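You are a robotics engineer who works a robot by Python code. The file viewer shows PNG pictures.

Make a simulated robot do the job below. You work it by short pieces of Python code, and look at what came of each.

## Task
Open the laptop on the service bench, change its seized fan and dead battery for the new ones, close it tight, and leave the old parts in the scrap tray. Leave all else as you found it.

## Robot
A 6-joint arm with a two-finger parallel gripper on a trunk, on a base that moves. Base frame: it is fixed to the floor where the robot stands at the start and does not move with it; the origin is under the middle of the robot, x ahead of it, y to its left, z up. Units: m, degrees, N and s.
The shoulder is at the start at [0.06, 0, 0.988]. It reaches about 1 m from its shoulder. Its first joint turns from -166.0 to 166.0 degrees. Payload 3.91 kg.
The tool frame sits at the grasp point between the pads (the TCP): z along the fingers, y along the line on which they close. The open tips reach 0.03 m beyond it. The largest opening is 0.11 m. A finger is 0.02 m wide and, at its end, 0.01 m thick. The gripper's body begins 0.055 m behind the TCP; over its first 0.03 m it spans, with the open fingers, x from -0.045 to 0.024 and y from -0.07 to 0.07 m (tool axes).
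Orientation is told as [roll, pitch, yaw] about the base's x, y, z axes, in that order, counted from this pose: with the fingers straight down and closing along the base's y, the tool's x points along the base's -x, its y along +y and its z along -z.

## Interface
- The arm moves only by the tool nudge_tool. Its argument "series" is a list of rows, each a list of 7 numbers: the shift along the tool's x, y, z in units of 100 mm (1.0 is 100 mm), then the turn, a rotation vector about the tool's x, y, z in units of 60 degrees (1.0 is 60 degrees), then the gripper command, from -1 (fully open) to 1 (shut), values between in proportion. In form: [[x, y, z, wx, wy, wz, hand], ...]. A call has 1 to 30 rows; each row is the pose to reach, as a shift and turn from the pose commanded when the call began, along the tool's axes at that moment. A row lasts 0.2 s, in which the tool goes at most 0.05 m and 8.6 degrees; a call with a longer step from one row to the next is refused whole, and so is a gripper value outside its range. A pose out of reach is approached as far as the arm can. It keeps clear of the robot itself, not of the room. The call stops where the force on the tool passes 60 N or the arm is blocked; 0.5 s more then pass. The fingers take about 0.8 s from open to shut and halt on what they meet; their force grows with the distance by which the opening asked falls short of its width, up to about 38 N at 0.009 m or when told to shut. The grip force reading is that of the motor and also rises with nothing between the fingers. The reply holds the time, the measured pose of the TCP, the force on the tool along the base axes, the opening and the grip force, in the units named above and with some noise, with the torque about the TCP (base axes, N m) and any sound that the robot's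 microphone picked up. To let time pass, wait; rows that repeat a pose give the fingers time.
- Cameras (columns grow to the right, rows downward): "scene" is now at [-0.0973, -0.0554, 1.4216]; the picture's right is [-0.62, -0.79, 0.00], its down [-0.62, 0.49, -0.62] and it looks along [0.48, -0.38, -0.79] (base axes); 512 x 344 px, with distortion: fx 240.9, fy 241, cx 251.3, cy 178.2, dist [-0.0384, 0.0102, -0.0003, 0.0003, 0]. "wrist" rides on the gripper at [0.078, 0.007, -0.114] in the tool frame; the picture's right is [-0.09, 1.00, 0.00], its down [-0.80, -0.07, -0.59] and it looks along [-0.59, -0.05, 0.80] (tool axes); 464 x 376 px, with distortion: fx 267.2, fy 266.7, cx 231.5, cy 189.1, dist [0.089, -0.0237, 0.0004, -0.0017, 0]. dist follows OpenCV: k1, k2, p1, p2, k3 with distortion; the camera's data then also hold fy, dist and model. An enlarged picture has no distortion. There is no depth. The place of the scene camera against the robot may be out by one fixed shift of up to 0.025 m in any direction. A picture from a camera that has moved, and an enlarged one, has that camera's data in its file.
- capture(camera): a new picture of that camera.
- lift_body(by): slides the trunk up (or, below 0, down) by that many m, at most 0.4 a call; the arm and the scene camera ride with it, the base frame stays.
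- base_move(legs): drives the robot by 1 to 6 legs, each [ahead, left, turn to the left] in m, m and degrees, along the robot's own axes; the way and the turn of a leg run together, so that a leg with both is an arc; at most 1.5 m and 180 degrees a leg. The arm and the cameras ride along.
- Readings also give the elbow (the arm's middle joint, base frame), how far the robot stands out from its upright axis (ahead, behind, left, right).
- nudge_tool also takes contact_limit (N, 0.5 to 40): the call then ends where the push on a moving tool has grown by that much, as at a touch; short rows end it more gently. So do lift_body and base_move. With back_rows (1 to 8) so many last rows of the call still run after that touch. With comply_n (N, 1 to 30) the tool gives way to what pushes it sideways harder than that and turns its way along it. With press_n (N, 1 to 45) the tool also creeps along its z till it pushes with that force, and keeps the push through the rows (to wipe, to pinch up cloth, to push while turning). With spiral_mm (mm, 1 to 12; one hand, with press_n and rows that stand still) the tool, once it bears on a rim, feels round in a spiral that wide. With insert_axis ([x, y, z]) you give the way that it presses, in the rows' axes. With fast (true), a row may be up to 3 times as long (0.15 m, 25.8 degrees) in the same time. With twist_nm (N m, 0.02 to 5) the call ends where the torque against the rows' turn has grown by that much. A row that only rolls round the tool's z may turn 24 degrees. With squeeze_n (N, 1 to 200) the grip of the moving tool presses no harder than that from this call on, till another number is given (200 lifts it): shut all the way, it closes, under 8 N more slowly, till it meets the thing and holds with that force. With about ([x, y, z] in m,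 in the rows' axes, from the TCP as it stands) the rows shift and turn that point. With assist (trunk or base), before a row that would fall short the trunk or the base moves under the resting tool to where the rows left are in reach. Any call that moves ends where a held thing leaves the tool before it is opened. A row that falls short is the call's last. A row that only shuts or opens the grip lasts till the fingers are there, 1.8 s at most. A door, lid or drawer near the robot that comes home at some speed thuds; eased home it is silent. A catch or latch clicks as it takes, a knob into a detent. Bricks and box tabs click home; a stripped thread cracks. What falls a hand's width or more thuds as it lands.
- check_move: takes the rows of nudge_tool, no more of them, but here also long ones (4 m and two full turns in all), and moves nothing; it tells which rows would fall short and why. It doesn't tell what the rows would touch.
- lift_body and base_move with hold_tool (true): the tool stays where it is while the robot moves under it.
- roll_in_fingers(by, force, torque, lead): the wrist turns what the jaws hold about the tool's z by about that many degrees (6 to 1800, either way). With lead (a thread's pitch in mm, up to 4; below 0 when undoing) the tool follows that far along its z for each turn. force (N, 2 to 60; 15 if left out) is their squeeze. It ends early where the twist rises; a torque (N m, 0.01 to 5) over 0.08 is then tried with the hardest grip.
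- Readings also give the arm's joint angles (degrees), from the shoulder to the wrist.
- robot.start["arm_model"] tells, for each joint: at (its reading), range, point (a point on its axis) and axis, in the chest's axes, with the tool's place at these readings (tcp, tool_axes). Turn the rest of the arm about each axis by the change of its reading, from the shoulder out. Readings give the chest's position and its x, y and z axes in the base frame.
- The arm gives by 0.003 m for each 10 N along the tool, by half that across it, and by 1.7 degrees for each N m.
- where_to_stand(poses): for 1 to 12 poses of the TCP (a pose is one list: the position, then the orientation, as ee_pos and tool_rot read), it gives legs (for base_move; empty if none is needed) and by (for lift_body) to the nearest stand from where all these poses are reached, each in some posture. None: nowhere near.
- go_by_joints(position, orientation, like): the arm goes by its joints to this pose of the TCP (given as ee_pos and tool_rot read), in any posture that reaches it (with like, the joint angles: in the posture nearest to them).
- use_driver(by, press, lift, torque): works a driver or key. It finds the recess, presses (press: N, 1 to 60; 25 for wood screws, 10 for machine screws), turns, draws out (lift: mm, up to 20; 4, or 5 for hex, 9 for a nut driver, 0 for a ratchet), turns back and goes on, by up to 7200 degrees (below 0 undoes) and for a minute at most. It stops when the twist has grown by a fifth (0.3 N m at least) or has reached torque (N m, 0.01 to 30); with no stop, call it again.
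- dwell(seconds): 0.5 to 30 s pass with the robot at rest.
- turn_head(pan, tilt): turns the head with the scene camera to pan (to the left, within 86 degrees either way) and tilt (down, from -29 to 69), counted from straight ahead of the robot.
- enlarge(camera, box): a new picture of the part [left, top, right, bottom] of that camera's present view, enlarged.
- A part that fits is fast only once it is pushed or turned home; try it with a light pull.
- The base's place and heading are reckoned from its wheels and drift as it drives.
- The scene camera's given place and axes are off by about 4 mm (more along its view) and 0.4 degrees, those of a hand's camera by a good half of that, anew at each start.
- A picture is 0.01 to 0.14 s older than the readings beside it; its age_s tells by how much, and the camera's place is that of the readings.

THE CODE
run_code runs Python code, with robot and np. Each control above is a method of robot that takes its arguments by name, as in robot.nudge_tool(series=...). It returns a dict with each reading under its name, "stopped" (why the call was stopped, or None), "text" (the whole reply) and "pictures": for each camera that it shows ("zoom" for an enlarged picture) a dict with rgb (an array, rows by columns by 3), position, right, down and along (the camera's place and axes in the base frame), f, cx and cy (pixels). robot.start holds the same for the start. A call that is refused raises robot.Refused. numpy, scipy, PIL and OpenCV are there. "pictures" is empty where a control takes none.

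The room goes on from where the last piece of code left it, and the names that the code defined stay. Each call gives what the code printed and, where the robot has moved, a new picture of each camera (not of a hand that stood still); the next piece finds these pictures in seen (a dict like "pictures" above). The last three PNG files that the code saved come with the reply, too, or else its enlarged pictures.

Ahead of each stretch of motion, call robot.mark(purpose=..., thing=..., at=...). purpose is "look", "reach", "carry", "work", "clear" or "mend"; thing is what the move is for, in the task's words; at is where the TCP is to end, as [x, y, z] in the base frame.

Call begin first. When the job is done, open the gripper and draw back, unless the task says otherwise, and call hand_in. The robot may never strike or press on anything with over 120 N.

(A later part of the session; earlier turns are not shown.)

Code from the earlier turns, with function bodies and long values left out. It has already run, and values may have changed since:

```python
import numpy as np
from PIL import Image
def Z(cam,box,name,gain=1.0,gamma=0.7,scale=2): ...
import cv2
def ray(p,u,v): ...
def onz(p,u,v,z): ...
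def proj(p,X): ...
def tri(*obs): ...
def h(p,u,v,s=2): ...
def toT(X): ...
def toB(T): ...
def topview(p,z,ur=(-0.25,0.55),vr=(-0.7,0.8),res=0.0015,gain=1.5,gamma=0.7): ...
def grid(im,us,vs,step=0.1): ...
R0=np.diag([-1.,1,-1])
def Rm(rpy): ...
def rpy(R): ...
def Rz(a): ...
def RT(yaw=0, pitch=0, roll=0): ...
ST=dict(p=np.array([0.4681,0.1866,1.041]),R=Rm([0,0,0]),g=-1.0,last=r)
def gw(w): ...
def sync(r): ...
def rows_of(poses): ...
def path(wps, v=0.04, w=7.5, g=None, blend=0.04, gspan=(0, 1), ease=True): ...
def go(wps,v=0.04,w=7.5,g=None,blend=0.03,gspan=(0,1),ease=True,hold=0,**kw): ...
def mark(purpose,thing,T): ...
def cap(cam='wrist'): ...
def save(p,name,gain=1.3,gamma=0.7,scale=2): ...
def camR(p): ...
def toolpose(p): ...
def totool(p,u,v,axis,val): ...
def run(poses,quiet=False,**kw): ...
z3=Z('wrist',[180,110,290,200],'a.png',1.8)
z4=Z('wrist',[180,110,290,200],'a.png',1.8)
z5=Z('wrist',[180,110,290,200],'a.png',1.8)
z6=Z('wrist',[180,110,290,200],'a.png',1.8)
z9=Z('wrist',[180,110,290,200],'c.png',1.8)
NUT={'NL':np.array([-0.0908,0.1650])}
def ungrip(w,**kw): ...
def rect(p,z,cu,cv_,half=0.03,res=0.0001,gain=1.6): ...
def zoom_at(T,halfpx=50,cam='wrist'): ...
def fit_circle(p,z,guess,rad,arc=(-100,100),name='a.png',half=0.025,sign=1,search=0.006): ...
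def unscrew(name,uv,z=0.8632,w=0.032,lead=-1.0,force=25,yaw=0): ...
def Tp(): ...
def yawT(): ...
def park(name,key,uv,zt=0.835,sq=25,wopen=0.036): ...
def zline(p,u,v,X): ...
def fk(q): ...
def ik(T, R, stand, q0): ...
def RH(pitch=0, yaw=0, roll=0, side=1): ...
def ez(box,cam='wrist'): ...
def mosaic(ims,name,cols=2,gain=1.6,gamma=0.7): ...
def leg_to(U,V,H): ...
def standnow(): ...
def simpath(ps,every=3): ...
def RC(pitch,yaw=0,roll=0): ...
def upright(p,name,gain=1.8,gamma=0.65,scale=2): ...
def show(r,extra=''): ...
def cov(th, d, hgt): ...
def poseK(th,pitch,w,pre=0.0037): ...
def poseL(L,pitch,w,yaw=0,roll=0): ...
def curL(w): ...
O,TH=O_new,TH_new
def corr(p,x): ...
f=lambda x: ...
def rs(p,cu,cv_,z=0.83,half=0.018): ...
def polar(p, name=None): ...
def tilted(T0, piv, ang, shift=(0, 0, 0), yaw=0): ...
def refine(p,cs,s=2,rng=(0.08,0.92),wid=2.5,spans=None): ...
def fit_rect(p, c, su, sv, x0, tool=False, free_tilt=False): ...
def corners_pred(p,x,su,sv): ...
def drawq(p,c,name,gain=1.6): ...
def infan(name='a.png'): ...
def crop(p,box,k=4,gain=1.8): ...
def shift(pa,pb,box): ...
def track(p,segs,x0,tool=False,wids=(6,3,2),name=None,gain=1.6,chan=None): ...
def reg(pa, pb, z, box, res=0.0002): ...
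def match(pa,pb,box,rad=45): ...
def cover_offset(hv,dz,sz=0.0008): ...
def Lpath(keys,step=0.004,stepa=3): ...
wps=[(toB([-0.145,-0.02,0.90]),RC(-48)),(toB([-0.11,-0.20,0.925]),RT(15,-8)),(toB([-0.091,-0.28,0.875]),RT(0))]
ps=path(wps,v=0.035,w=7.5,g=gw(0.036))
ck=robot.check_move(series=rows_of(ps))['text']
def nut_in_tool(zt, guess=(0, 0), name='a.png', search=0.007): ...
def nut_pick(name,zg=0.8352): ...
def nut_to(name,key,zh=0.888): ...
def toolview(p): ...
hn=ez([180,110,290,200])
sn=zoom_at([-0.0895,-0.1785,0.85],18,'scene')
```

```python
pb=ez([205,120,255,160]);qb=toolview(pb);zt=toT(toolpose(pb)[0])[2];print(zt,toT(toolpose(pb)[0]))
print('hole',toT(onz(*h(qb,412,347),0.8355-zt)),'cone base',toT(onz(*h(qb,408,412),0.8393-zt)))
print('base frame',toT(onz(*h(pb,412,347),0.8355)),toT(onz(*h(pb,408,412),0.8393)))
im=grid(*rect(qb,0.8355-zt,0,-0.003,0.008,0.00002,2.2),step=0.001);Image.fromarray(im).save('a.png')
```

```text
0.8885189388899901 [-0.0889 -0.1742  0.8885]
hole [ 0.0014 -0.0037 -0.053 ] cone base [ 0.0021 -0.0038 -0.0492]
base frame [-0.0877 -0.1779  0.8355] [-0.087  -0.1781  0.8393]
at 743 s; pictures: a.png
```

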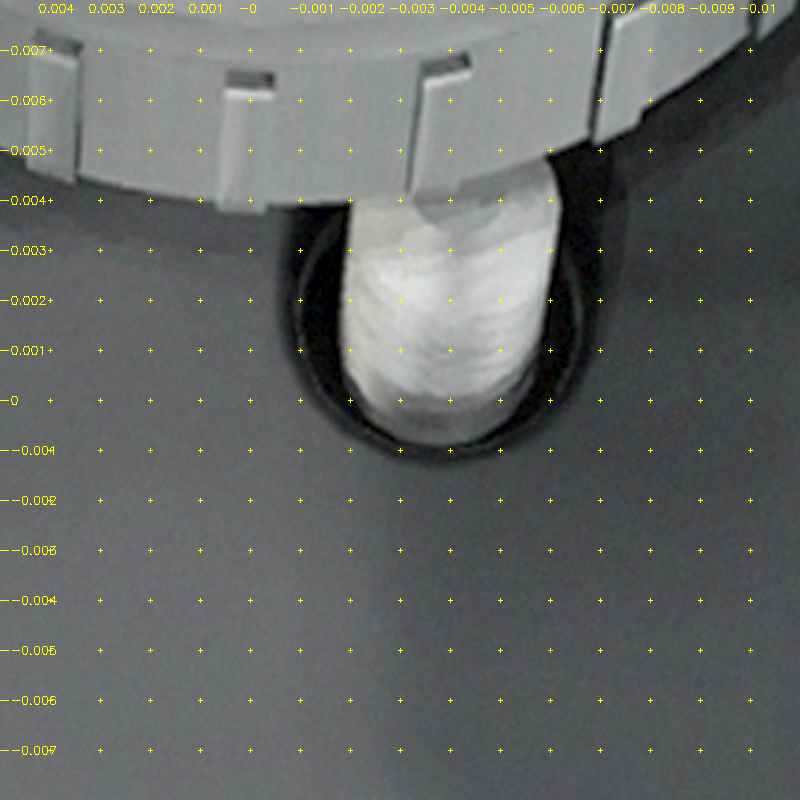

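```python
REFH=dict(p=ez([150,70,320,200]),stud=np.array([0.0018,-0.0038]),zt=0.8883)
def planeimg(p,zt,half=0.045,res=0.0001): return rect(toolview(p),0.8355-zt,0,0,half,res,2.0)
def findpatch(ref,p,zt,cen,hs,exp,name='a.png',rad=0.006):
    A,us,vs=planeimg(ref['p'],ref['zt']);B,_,_=planeimg(p,zt);res=0.0001
    def gm(I):
        g=cv2.GaussianBlur(cv2.cvtColor(I,cv2.COLOR_RGB2GRAY).astype('f4'),(0,0),1.5);return np.hypot(cv2.Sobel(g,-1,1,0),cv2.Sobel(g,-1,0,1)).clip(0,40)
    c=ref['stud']+cen;j,i=int(round((us[0]-c[0])/res)),int(round((vs[0]-c[1])/res));a,b=int(hs[0]/res),int(hs[1]/res);T=gm(A)[j-a:j+a,i-b:i+b]
    c2=np.array(exp)+cen;j2,i2=int(round((us[0]-c2[0])/res)),int(round((vs[0]-c2[1])/res));R_=int(rad/res)
    m=cv2.matchTemplate(gm(B)[j2-a-R_:j2+a+R_,i2-b-R_:i2+b+R_],T,cv2.TM_CCOEFF_NORMED);_,mx,_,(x,y)=cv2.minMaxLoc(m)
    jj,ii=j2-R_+y,i2-R_+x;stud=np.array([us[0]-jj*res,vs[0]-ii*res])-cen
    A=A.copy();B=B.copy();cv2.rectangle(A,(i-b,j-a),(i+b,j+a),(255,0,0),1);cv2.rectangle(B,(ii-b,jj-a),(ii+b,jj+a),(255,0,0),1)
    for I,s in ((A,ref['stud']),(B,stud)): cv2.drawMarker(I,(int((vs[0]-s[1])/res),int((us[0]-s[0])/res)),(255,255,0),0,20,1)
    mosaic([cv2.resize(A,None,fx=0.6,fy=0.6,interpolation=cv2.INTER_AREA),cv2.resize(B,None,fx=0.6,fy=0.6,interpolation=cv2.INTER_AREA)],name);return stud,mx
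NOFF=np.array([0.0027,0.0005])
t=Tp()[:2]+[-0.0009,-0.0028]
r=go([(toB([*t,0.871]),RT(0))],v=0.005,hold=2)
lp=ez([150,70,320,200]);zt=(toT(toolpose(lp)[0])[2]+toT(r['ee_pos'])[2])/2;print(zt)
print(findpatch(REFH,lp,zt,np.array([-0.018,-0.017]),(0.0035,0.005),NOFF))
```

```text
t 744.3 T [-0.0895 -0.179   0.8721] rot [-0.1  0.1 -0.2] Fm [-0.5 -0.1 -0.5] M [-0.01 -0.   -0.04] w 0.0229 gf 21.8 
0.8710230415077742
(array([0.0028, 0.0001]), 0.8788492679595947)
at 744 s; pictures: scene, wrist, a.png
```

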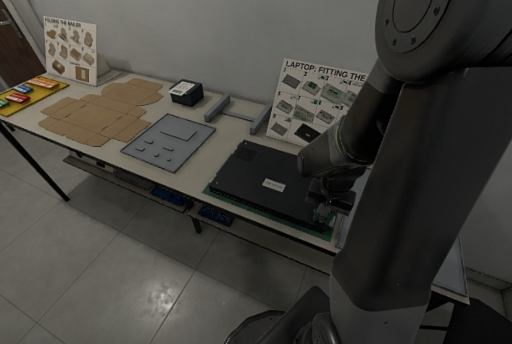

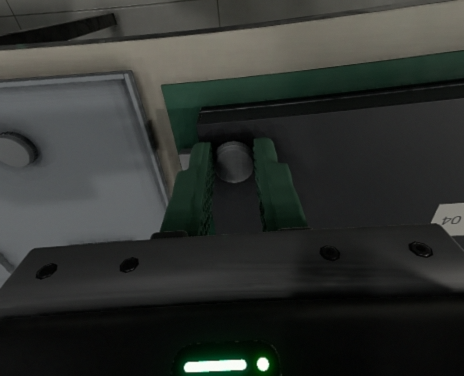

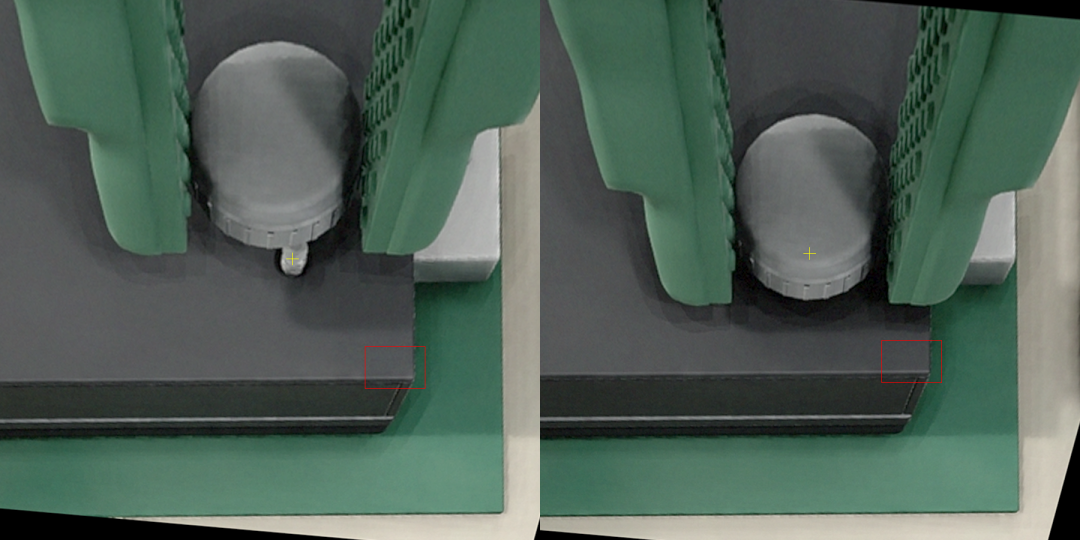

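```python
print(ST['p'],ST['g'],Tp(),yawT())
```

```text
[ 0.3474 -0.3593  0.871 ] 1.0 [-0.089  -0.1812  0.871 ] 0.0
at 744 s; pictures: none, as the robot has not moved
```

```python
t=Tp()
mark('carry','cover nut (near right)',[t[0],t[1],0.865])
r=go([(toB([t[0],t[1],0.8635]),None)],v=0.002,ease=False,contact_limit=3)
r=robot.dwell(seconds=0.5);show(r);print(Tp(),r['joint angles'] if 'joint angles' in r else r.keys())
Z('wrist',[150,70,320,200],'a.png',1.5)
```

```text
t 745.6 T [-0.0903 -0.1803  0.8658] rot [ 0.   0.1 -0.2] F [-0.1  3.5 -1.7] M [0.09 0.01 0.  ] w 0.0229 gf 21.8 
   > stopped in row 4: the force on the tool changed by as much as was asked; the commanded pose now lies on the row's line, as far along as the tool got
t 746.1 T [-0.0903 -0.1803  0.8658] rot [ 0.   0.1 -0.2] Fm [-0.5  2.3 -2.1] M [ 0.05 -0.04  0.  ] w 0.0229 gf 21.5 
[-0.089  -0.1812  0.8658] [-55.2, 27.3, 0.0, 116.9, 0.2, 35.9, 30.3]
at 746 s; pictures: scene, wrist, a.png
```

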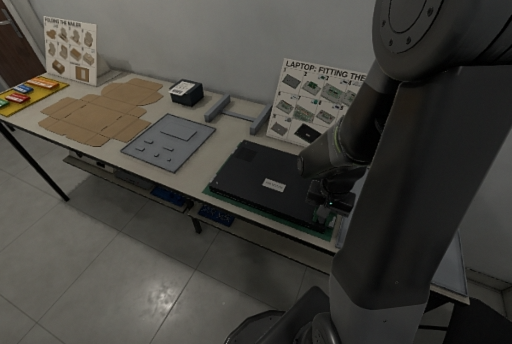

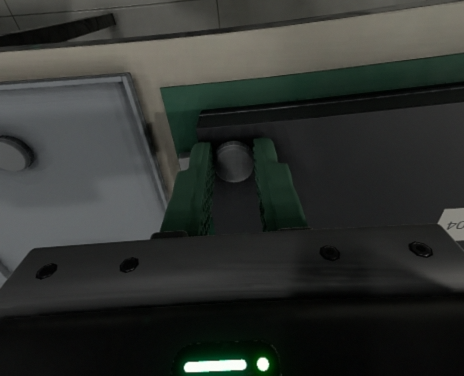

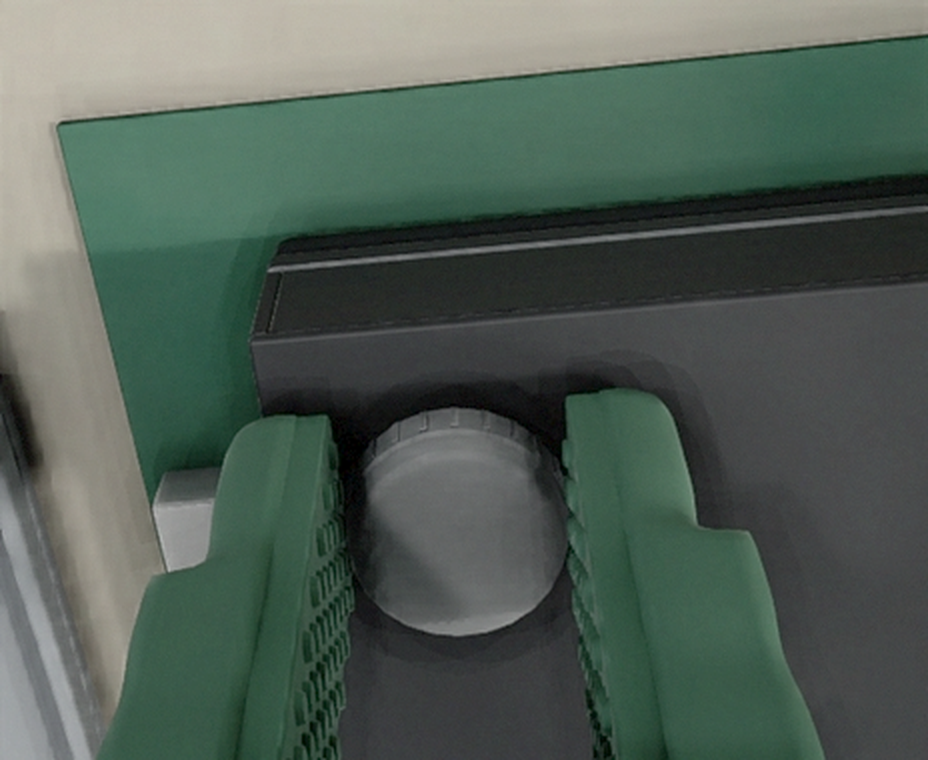

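```python
t=Tp();mark('work','cover nut (near right)',[t[0],t[1],0.8655])
def turn_about(off,deg,n,dz=0):
    t=Tp();y0=yawT();Rz2=lambda a:Rz(a)[:2,:2]
    c=t[:2]+Rz2(y0)@np.array(off);ps=[]
    wt=np.ones(n);wt[0]=wt[-1]=0.5;s=np.cumsum(wt)/wt.sum()
    for a in s:
        y=y0+deg*a;ps.append((toB([*(c-Rz2(y)@np.array(off)),t[2]+dz*a]),RT(y),ST['g']))
    return ps,c
ps,cNR=turn_about([0.0027,0.0005],-125,16)
r=run(ps,press_n=4,twist_nm=0.2)
r=robot.dwell(seconds=0.5);show(r);print(Tp(),yawT(),cNR,r['joint angles'])
Z('wrist',[150,70,320,200],'a.png',1.5)
```

```text
t 749.7 T [-0.086  -0.1771  0.8661] rot [  -0.1    0.  -125.1] F [ 1.2 -0.5  4.6] M [-0.02  0.    0.04] w 0.0229 gf 22.0 
t 750.2 T [-0.086  -0.1771  0.8661] rot [   0.     0.  -125.2] Fm [ 1.1 -1.   3.9] M [0.01 0.02 0.02] w 0.0229 gf 21.5 
[-0.086  -0.1771  0.8661] 234.92 [-0.0863 -0.1807] [-55.3, 27.7, 0.0, 116.2, 0.1, 36.0, 155.5]
at 750 s; pictures: scene, wrist, a.png
```

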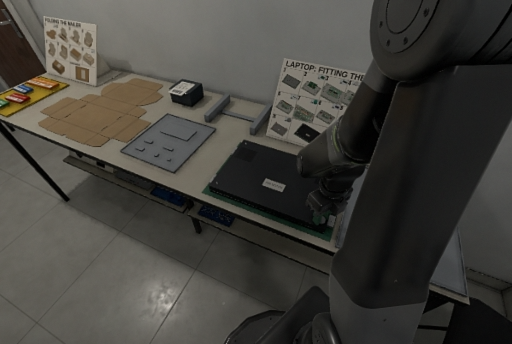

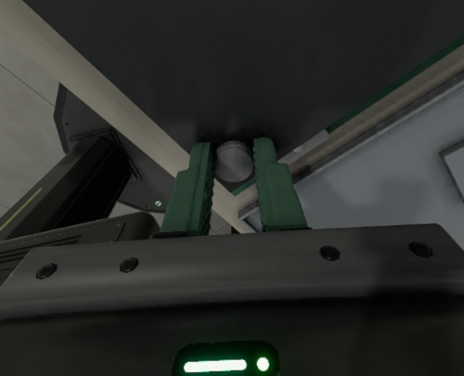

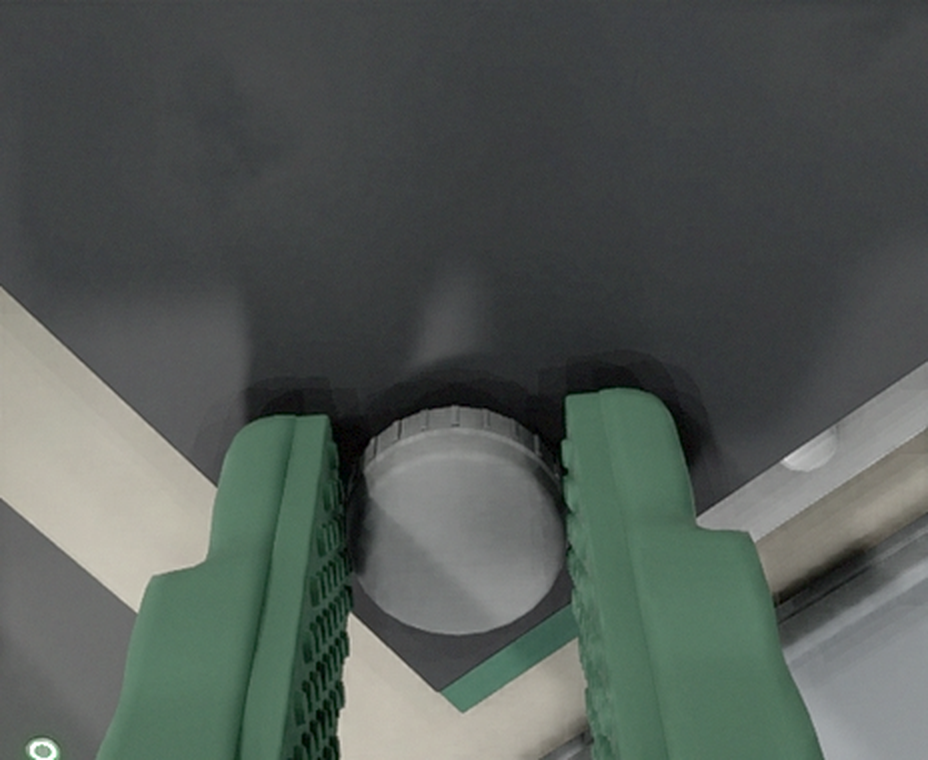

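```python
t=Tp();y0=yawT()-360
c=t[:2]+Rz(y0)[:2,:2]@np.array([0.0027+0.0005,0.0005-0.0007]);print(c)
g=gw(0.033)
ps=[(ST['p'],ST['R'],g)]
p1=toB([*c,t[2]+0.001])
ps+=[(p1,RT(y0+7),g)]
for y in np.linspace(y0+7,0,7)[1:]: ps.append((p1,RT(y),g))
r=run(ps)
q=toolview(ez([180,110,290,200]));zt=toT(toolpose(cap())[0])[2]
print(zt,fit_circle(q,-0.0205,[0,0],0.012,arc=(-55,55),name='b.png'))
Z('wrist',[150,70,320,200],'a.png',1.5)
```

```text
[-0.088  -0.1796]
t 753.5 T [-0.0889 -0.1815  0.8655] rot [-0.2 -0.1  0. ] F [-0.6 -0.2  0.4] M [0.02 0.01 0.01] w 0.0328 gf 0.0 
0.8648315749116604 (array([0.0022, 0.0007]), np.float32(15.0))
at 754 s; pictures: scene, wrist, b.png, a.png
```

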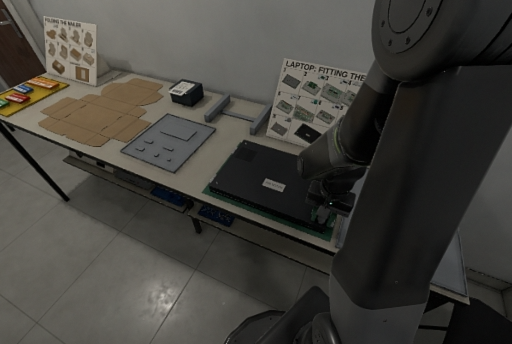

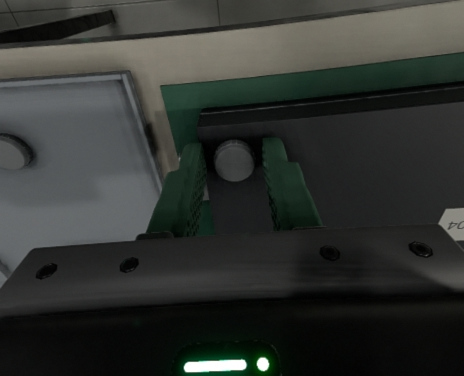

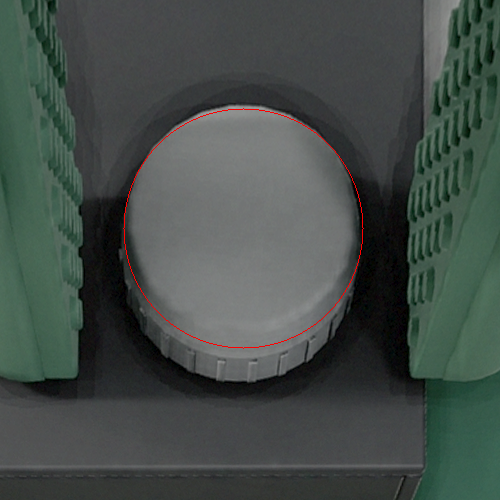

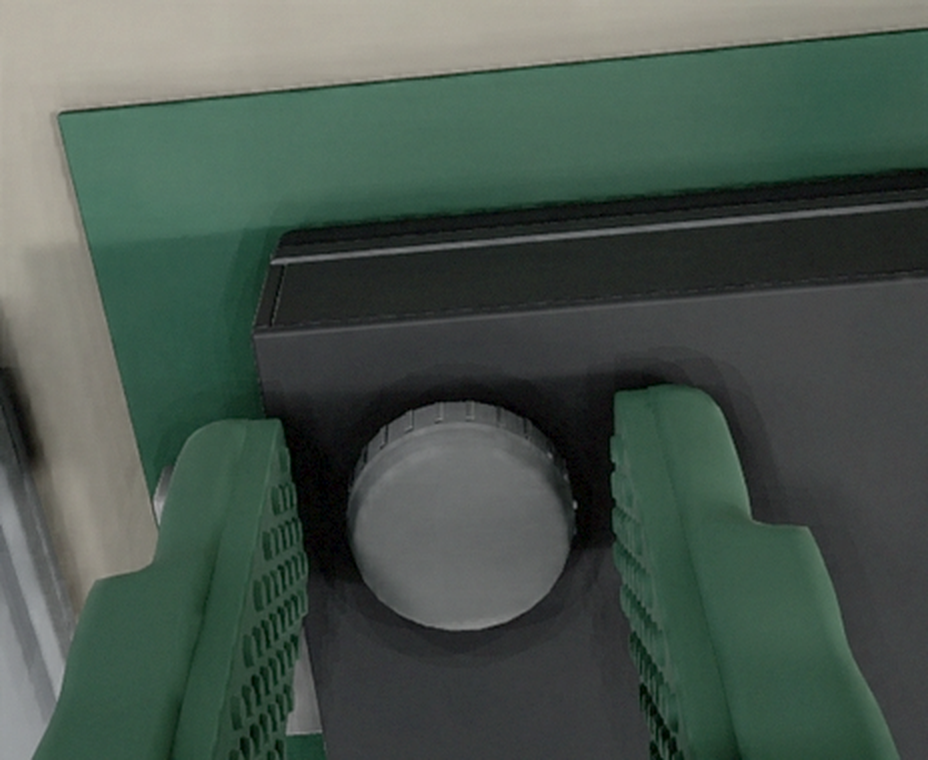

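```python
r=run([(ST['p']+toB([0.0022,0,0.001])-toB([0,0,0]),ST['R'],ST['g'])]*2)
q=toolview(ez([180,110,290,200]));zt=toT(toolpose(cap())[0])[2]
c,sc=fit_circle(q,0.8456-r['ee_pos'][2],[0,0],0.012,arc=(-55,55),name=None);print(zt,c)
if abs(c[0])<0.0013:
    r=robot.roll_in_fingers(by=1800,force=25,torque=0.35,lead=0.7);sync(r);ST['g']=gw(r['grip_width']);show(r);print(r['text'])
Z('wrist',[150,70,320,200],'a.png',1.5)
```

```text
t 754.3 T [-0.0884 -0.183   0.8663] rot [-0.1 -0.2 -0.2] F [-0.3 -0.3  0.1] M [-0.02 -0.02  0.  ] w 0.0328 gf 0.0 
0.8661723728756181 [0.0004 0.0011]
t 813.7 T [-0.0865 -0.1805  0.8639] rot [  -0.4    0.  -121.1] Fm [ 0.6 -0.5 -0.4] M [-0.01 -0.05 -0.03] w 0.0369 gf 0.1 
   > fingers rolled: 1020.0
   > strokes: 7
time_s: 813.7
ee_pos: [0.35, -0.3597, 0.8639]
tool_rot: [-0.4, 0.0, -145.6]
contact_force: [0.1, 0.0, 0.2]
mean force: [0.3, -0.73, -0.45]
ft_torque: [-0.03, -0.04, -0.03]
grip_width: 0.0369
gripper_force: 0.1
joint angles: [-54.7, 28.0, 0.0, 116.1, 0.8, 36.0, 150.2]
elbow: [0.1734, -0.3123, 1.3946]
trunk travel left (down, up): [-0.403, 0.137]
robot x, y, heading: [-0.0236, -0.2822, -49.7]
stands out: [0.36, 0.28, 0.333, 0.28]
chest position: [-0.0198, -0.28, 0.9883]
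chest axes: [[0.6494, -0.7605, -0.0002], [0.7605, 0.6494, -0.0009], [0.0009, 0.0004, 1.0]]
head pan, tilt: [49.9, 47.9]
fingers rolled: 1020.0
strokes: 7
at 814 s; pictures: scene, wrist, a.png
```

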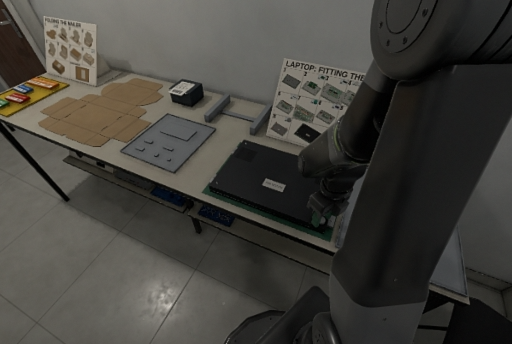

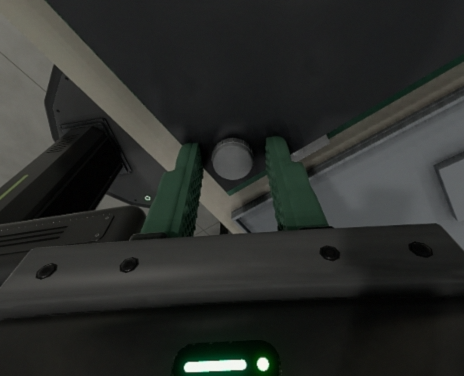

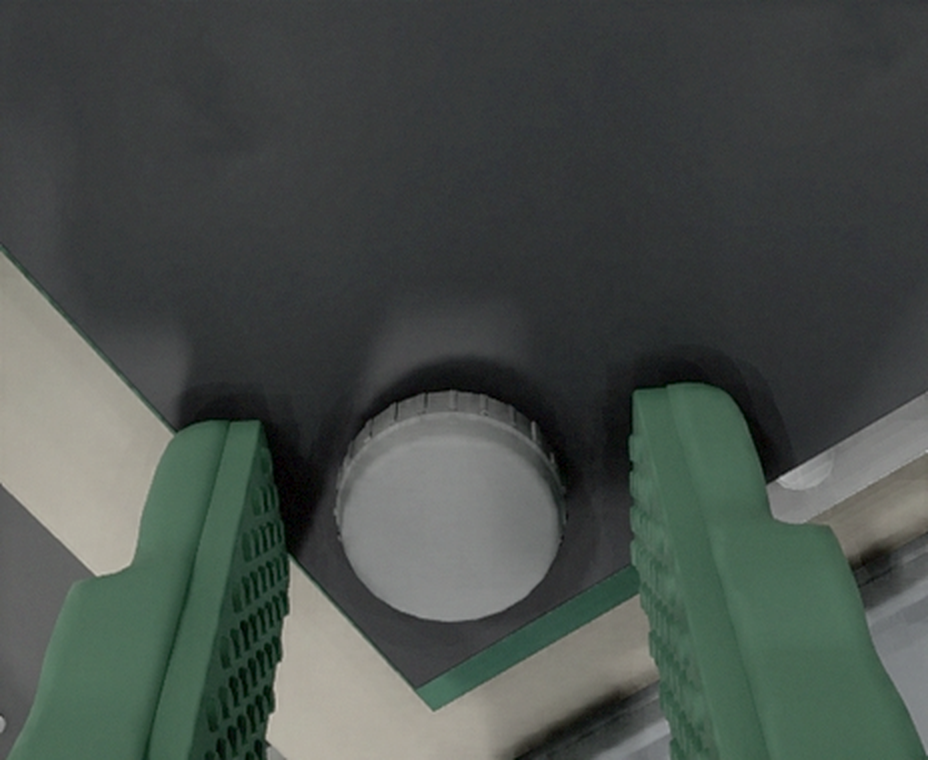

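```python
r=robot.roll_in_fingers(by=900,force=25,torque=0.35,lead=0.7);sync(r);ST['g']=gw(r['grip_width']);show(r)
Z('wrist',[150,70,320,200],'a.png',1.5)
```

```text
t 848.0 T [-0.0878 -0.1793  0.8627] rot [  -0.1    0.2 -105.3] Fm [ 0.5 -0.3  0.6] M [-0.02 -0.01 -0.03] w 0.0362 gf 0.1 
   > fingers rolled: 320.0
   > strokes: 4
   > stopped: the twist at the wrist rose to the torque asked for
at 848 s; pictures: scene, wrist, a.png
```

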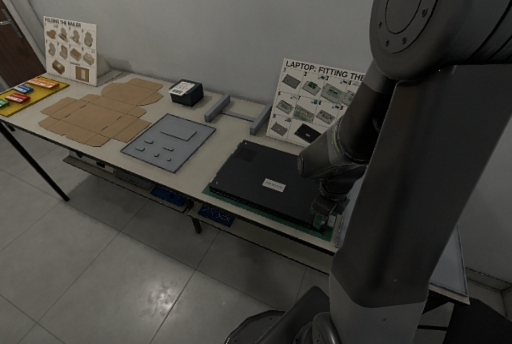

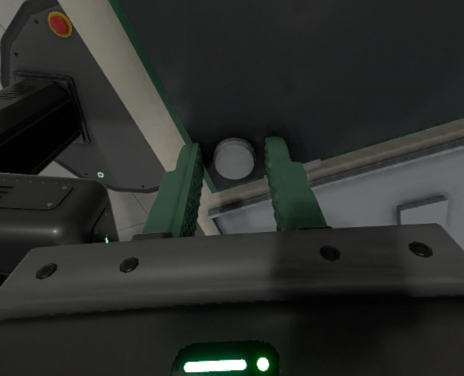

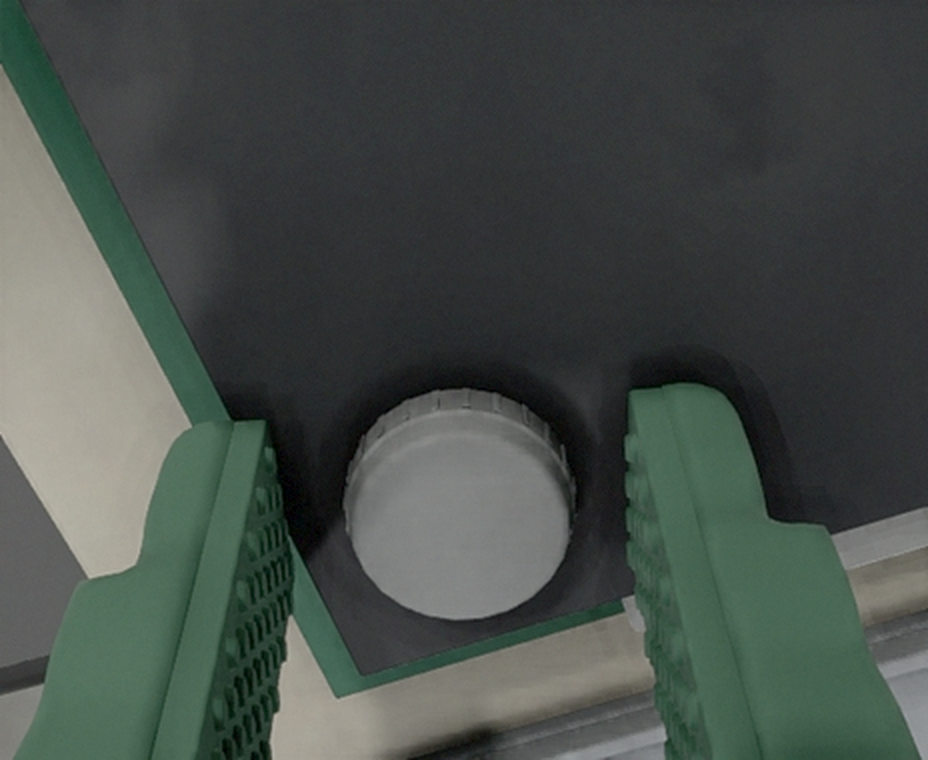

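```python
def yaw180(): return (yawT()+180)%360-180
def to_parked(name,uv,zh=0.868):
    t=Tp();y=yaw180();mark('reach',name,[*uv,0.8352]);uv=np.array(uv)
    far=np.linalg.norm(uv-t[:2])>0.3
    wps=[(toB([t[0],t[1],0.888]),RT(y)),(toB([*(0.55*t[:2]+0.45*uv),0.915 if far else 0.905]),RT(y*0.45)),(toB([*uv,zh+0.02]),RT(0)),(toB([*uv,zh]),RT(0))]
    return go(wps,v=0.04,w=8,g=gw(0.036),blend=0.015,hold=2)
r=to_parked('cover nut (far left)',(-0.09,-0.38))
q=nut_in_tool(0);zt=0.815-toT(toolpose(cap())[0])[2];print(fit_circle(q,zt,[0,0],0.012,name='a.png'))
```

```text
t 851.7 T [-0.0893 -0.3806  0.8684] rot [ 0.1 -0.1 -0.2] Fm [ 0.1 -0.2 -0.4] M [-0.05 -0.    0.01] w 0.0362 gf 0.0 
(array([-0.0014,  0.0006]), np.float32(11.03242))
at 852 s; pictures: scene, wrist, a.png
```

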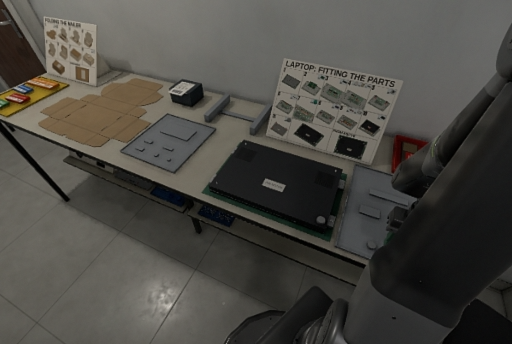

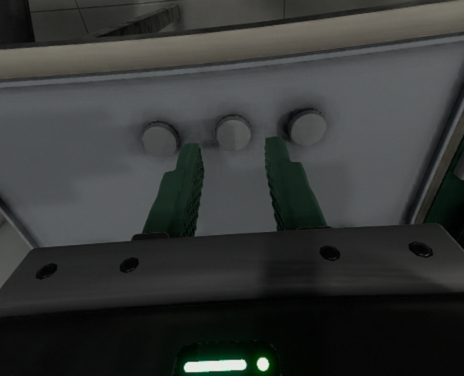

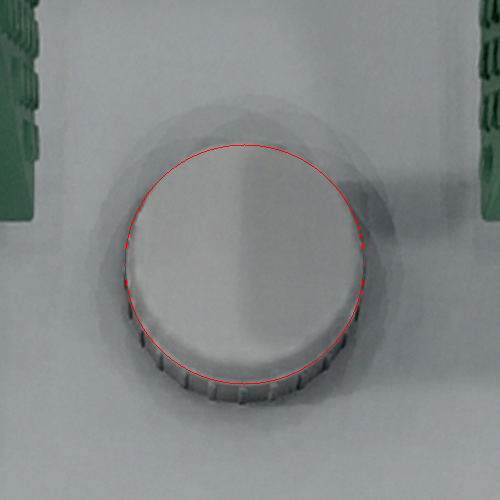

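```python
t=Tp()[:2]+[0.0,0.0]
r=go([(toB([*t,0.8432]),RT(0)),(toB([*t,0.8352]),RT(0))],v=0.012,blend=0.003,hold=1)
q=toolview(ez([180,110,290,200]));zt=toT(toolpose(cap())[0])[2]
c,sc=fit_circle(q,-0.0203,[0,0],0.012,arc=(-55,55),name='a.png');print(zt,c,sc)
```

```text
t 853.0 T [-0.0906 -0.3809  0.836 ] rot [ 0.1 -0.  -0.2] F [ 0.   0.1 -0.2] M [-0.    0.01  0.01] w 0.0362 gf 0.0 
0.8358802526514344 [0.0007 0.0029] 7.3467364
at 853 s; pictures: scene, wrist, a.png
```

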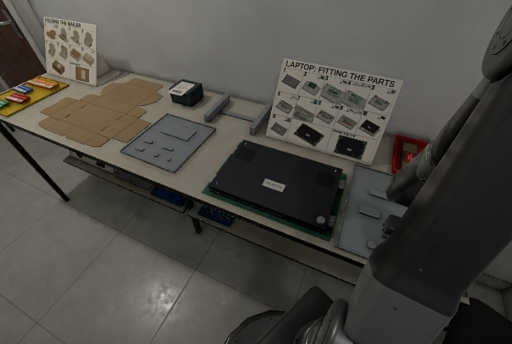

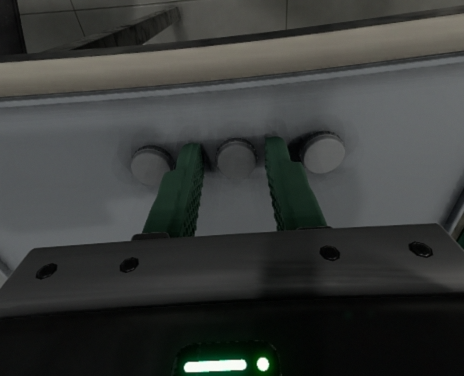

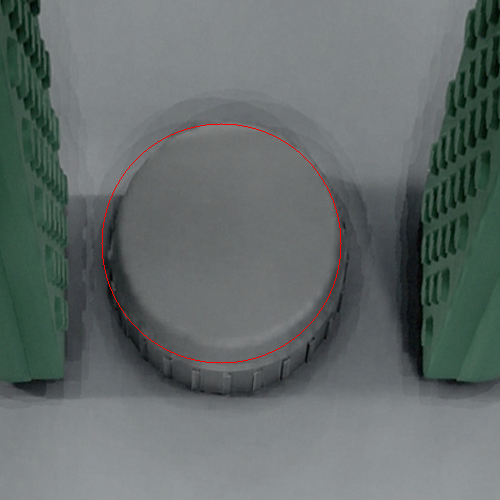

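```python
t=Tp()+[0.0003,0.0015,0]
r=run([(toB(t),ST['R'],1.0)]*3,squeeze_n=25)
assert 0.021<r['grip_width']<0.025
print(robot.check_move(series=rows_of([(toB([*NUT['FL'],0.866]),RT(0),1.0)]))['text'][:300])
q,zt,n=nut_to('cover nut (far left)','FL',zh=0.897)
pFL=ez([150,70,320,200]);ztFL=zt
Image.fromarray(pFL['rgb']).save('b.png')
```

```text
t 854.1 T [-0.0897 -0.3807  0.836 ] rot [ 0.2  0.2 -0.2] Fm [0.3 0.  0.3] M [-0.01  0.02  0.  ] w 0.0229 gf 19.5 
every row is in reach
t 858.4 T [0.1313 0.1634 0.8981] rot [ 0.2  0.2 -0.2] Fm [ 0.5  0.3 -0.5] M [-0.02  0.01  0.  ] w 0.0225 gf 21.4 
held nut [0.0008 0.0005] 1.8005562
at 858 s; pictures: scene, wrist, a.png, b.png
```

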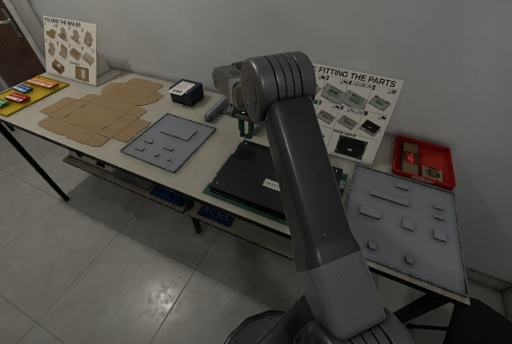

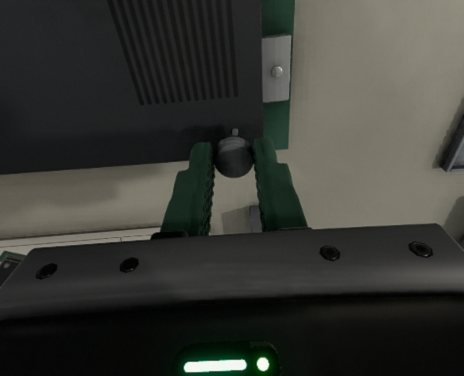

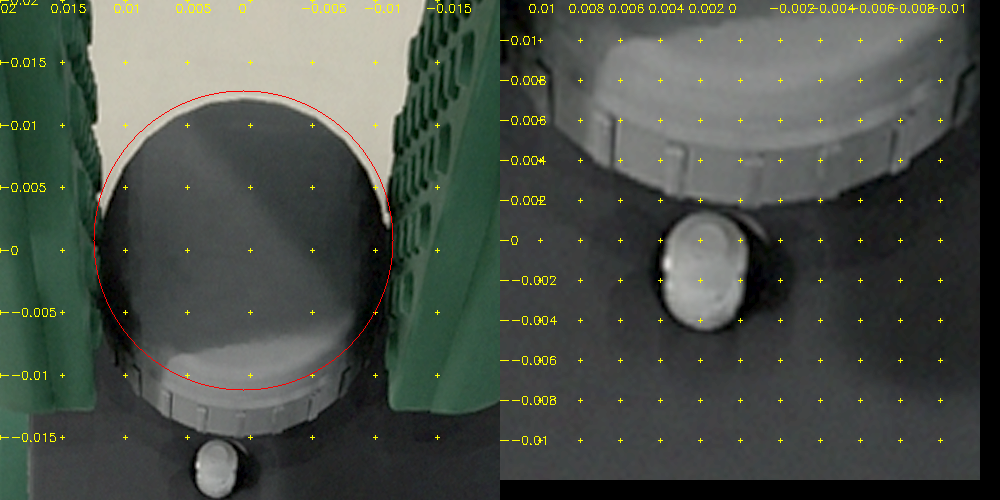

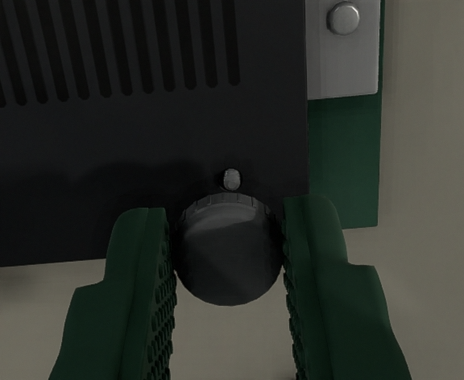

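```python
print(fit_circle(q,-0.021,[0,0],0.012,arc=(-55,55),sign=-1,name=None))
refFL=dict(p=pFL,stud=np.array([-0.0005,0.0018]),zt=ztFL)
t=Tp()[:2]+[-0.0006,0.0012]
r=go([(toB([*t,0.882]),RT(0)),(toB([*t,0.8715]),RT(0))],v=0.01,blend=0.003,hold=2)
p=ez([150,70,320,200]);zt=toT(toolpose(p)[0])[2];print(zt)
print(findpatch(refFL,p,zt,np.array([-0.026,0.004]),(0.007,0.016),[0,0.0005],rad=0.004))
```

```text
(array([0.    , 0.0003]), np.float32(15.0))
t 860.6 T [0.1294 0.165  0.8728] rot [ 0.2  0.2 -0.2] Fm [-0.2  0.2 -0.1] M [-0.    0.01 -0.03] w 0.0225 gf 21.9 
0.8734689842381452
(array([0.0017, 0.0005]), 0.8875299692153931)
at 861 s; pictures: scene, wrist, a.png
```

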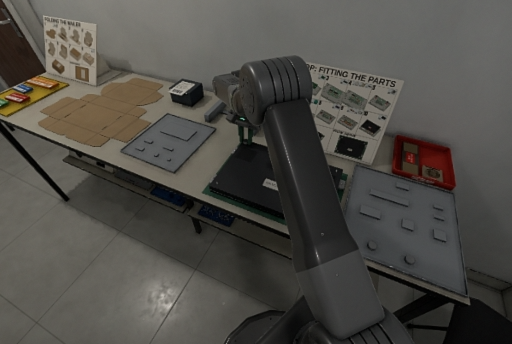

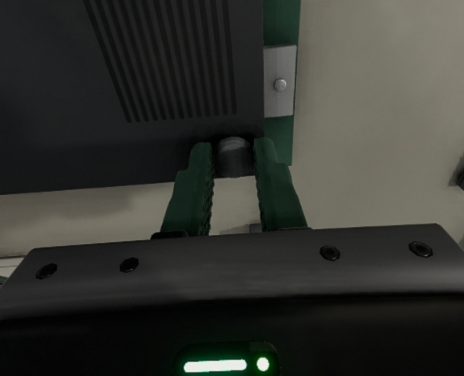

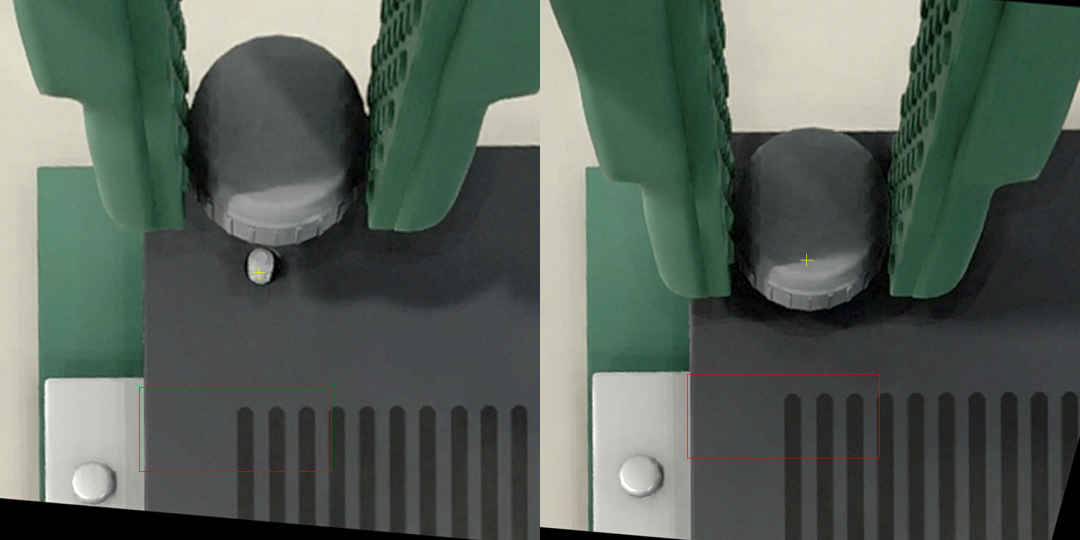

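```python
t=Tp()[:2]+[0.0016,0.0001]
r=go([(toB([*t,0.8695]),RT(0))],v=0.004,ease=False,hold=1)
p=ez([150,70,320,200]);zt=toT(toolpose(p)[0])[2];print(zt)
s,mx=findpatch(refFL,p,zt,np.array([-0.026,0.004]),(0.007,0.016),[0,0.0005],rad=0.004);print(s,mx)
d=s-[0,0.0003]
if np.abs(d).max()<0.001:
    r=go([(toB([*(t+0.5*d),0.8635]),None)],v=0.002,ease=False,contact_limit=3)
    Z('wrist',[150,70,320,200],'b.png',1.5)
```

```text
t 861.1 T [0.1296 0.1638 0.8701] rot [ 0.1  0.2 -0.2] F [-0.6  0.7  0.1] M [ 0.   -0.03  0.  ] w 0.0225 gf 21.9 
0.8704348194183884
[0.0002 0.0009] 0.9455209374427795
t 862.5 T [0.1303 0.1646 0.8687] rot [ 0.1  0.2 -0.2] F [ 0.6 -1.6 -1. ] M [-0.04 -0.02  0.  ] w 0.0225 gf 21.3 
   > stopped in row 4: the force on the tool changed by as much as was asked; the commanded pose now lies on the row's line, as far along as the tool got
at 863 s; pictures: scene, wrist, a.png, b.png
```

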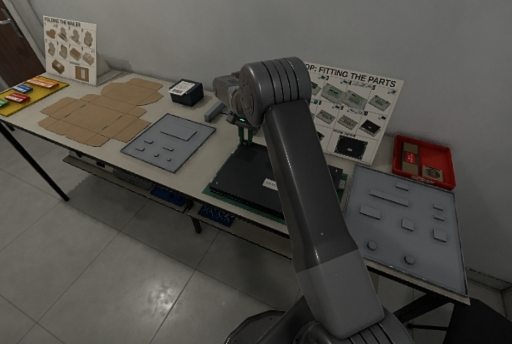

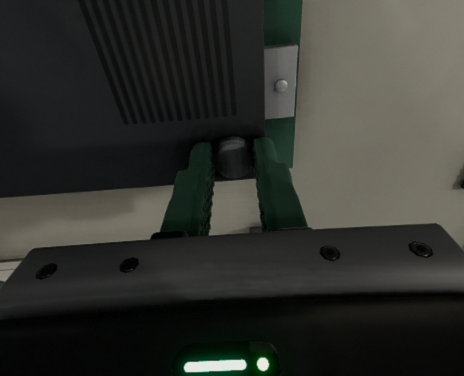

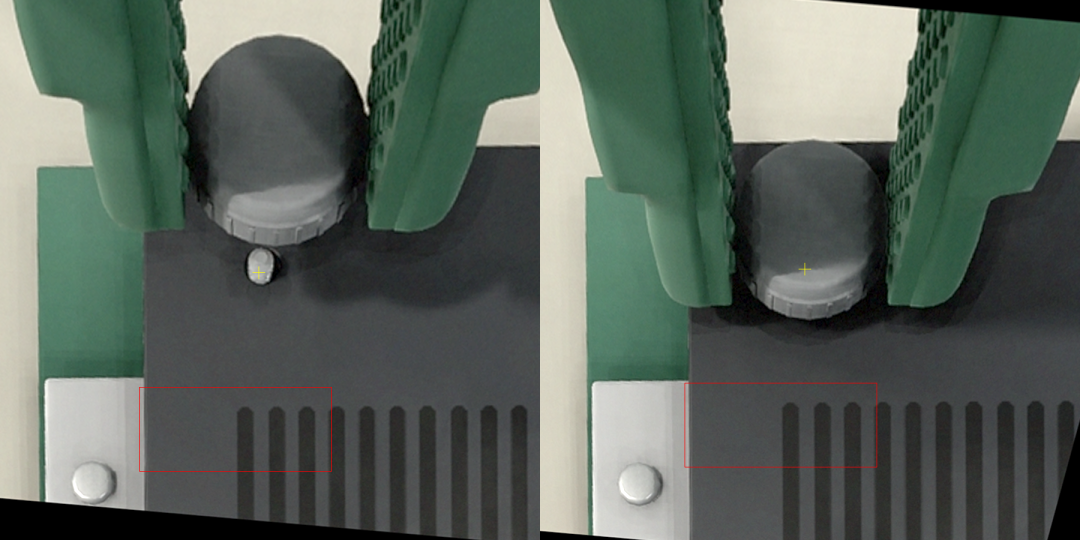

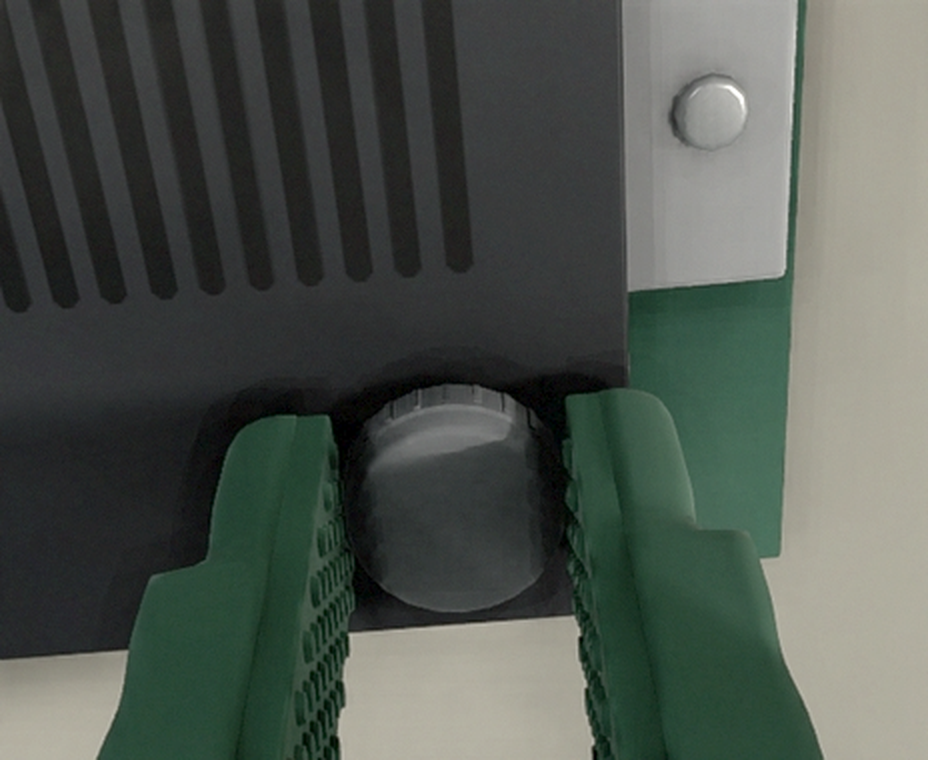

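```python
t=Tp();print(t,r['joint angles']);mark('work','cover nut (far left)',[t[0],t[1],0.864])
q7=r['joint angles'][6];amt=min(165-q7,170)
n=int(np.ceil(amt/21))+1
ps,_=turn_about([0,0],-amt,n)
r=run(ps,press_n=4,twist_nm=0.2)
r=robot.dwell(seconds=0.5);show(r);print(Tp(),yawT(),amt,r['joint angles'])
Z('wrist',[150,70,320,200],'a.png',1.5)
```

```text
[0.13   0.1666 0.8688] [-70.6, 63.3, 0.0, 43.2, 0.2, 73.4, 45.7]
t 864.3 T [0.13   0.1654 0.8687] rot [   0.     0.4 -119.2] F [1.5 2.2 5.1] M [ 0.01 -0.09  0.  ] w 0.0225 gf 21.6 
t 864.9 T [0.13   0.1654 0.8687] rot [   0.1    0.4 -119.2] Fm [1.6 1.7 5. ] M [ 0.03 -0.05 -0.01] w 0.0225 gf 21.7 
[0.13   0.1654 0.8687] 240.82000000000005 119.3 [-70.6, 63.3, 0.0, 43.3, 0.1, 72.7, 164.7]
at 865 s; pictures: scene, wrist, a.png
```

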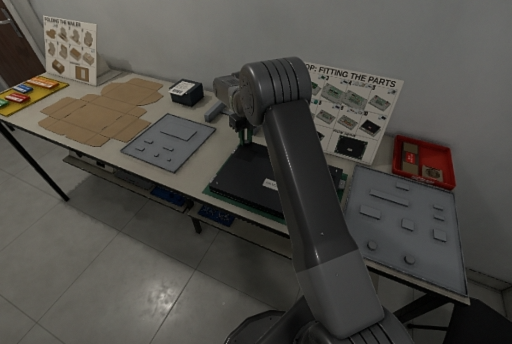

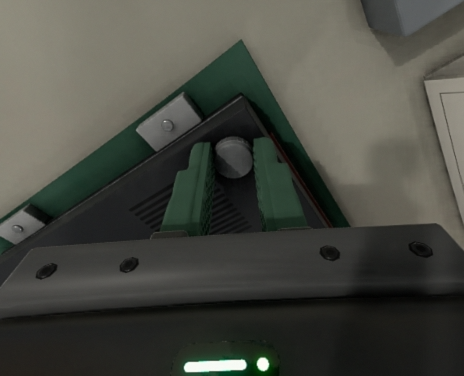

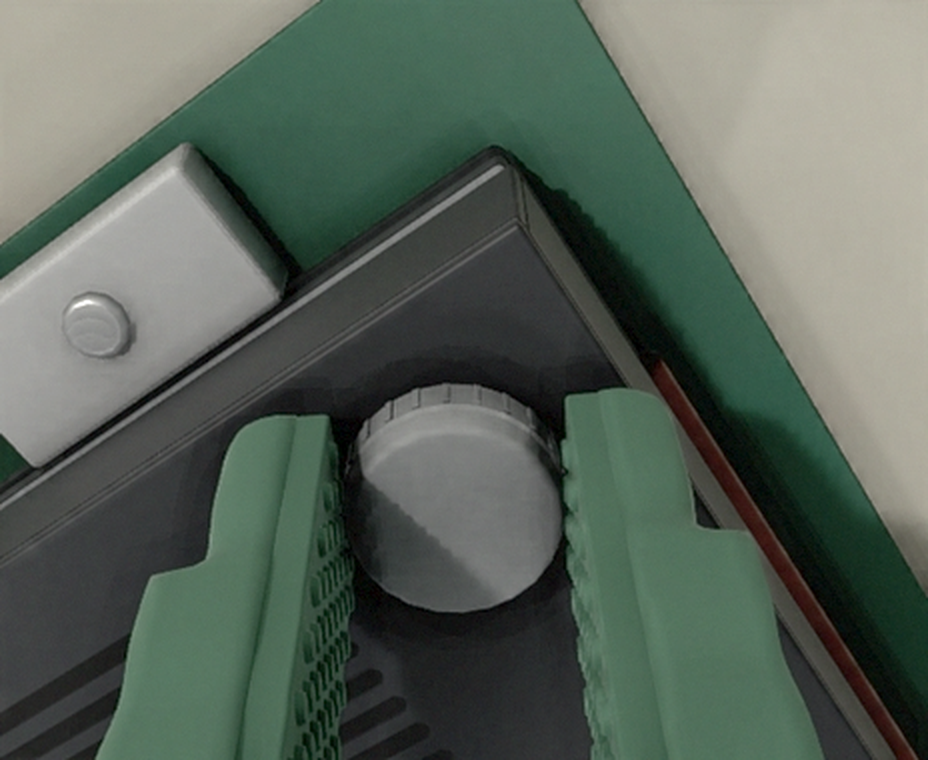

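```python
def unwind(r,dz=0.0013,d=(0,0)):
    t=Tp();y0=yaw180();q7=r['joint angles'][6];y1=y0+(q7-2);g=gw(0.033)
    p1=toB([t[0]+d[0],t[1]+d[1],t[2]+dz]);ps=[(ST['p'],ST['R'],g),(p1,RT(y0+7),g)]
    n=int(np.ceil((y1-y0-7)/21))
    for y in np.linspace(y0+7,y1,n+1)[1:]: ps.append((p1,RT(y),g))
    r=run(ps)
    q=toolview(ez([180,110,290,200]))
    a=fit_circle(q,-0.0205,[0,0],0.012,arc=(-55,55),name='b.png');print(a)
    return r
r=unwind(r)
Z('wrist',[150,70,320,200],'a.png',1.5)
```

```text
t 868.2 T [0.1301 0.1644 0.8676] rot [ 0.   0.5 43.7] F [-0.2 -0.2  0.6] M [ 0.    0.   -0.04] w 0.0328 gf 0.2 
(array([0.0002, 0.0001]), np.float32(15.0))
at 868 s; pictures: scene, wrist, b.png, a.png
```

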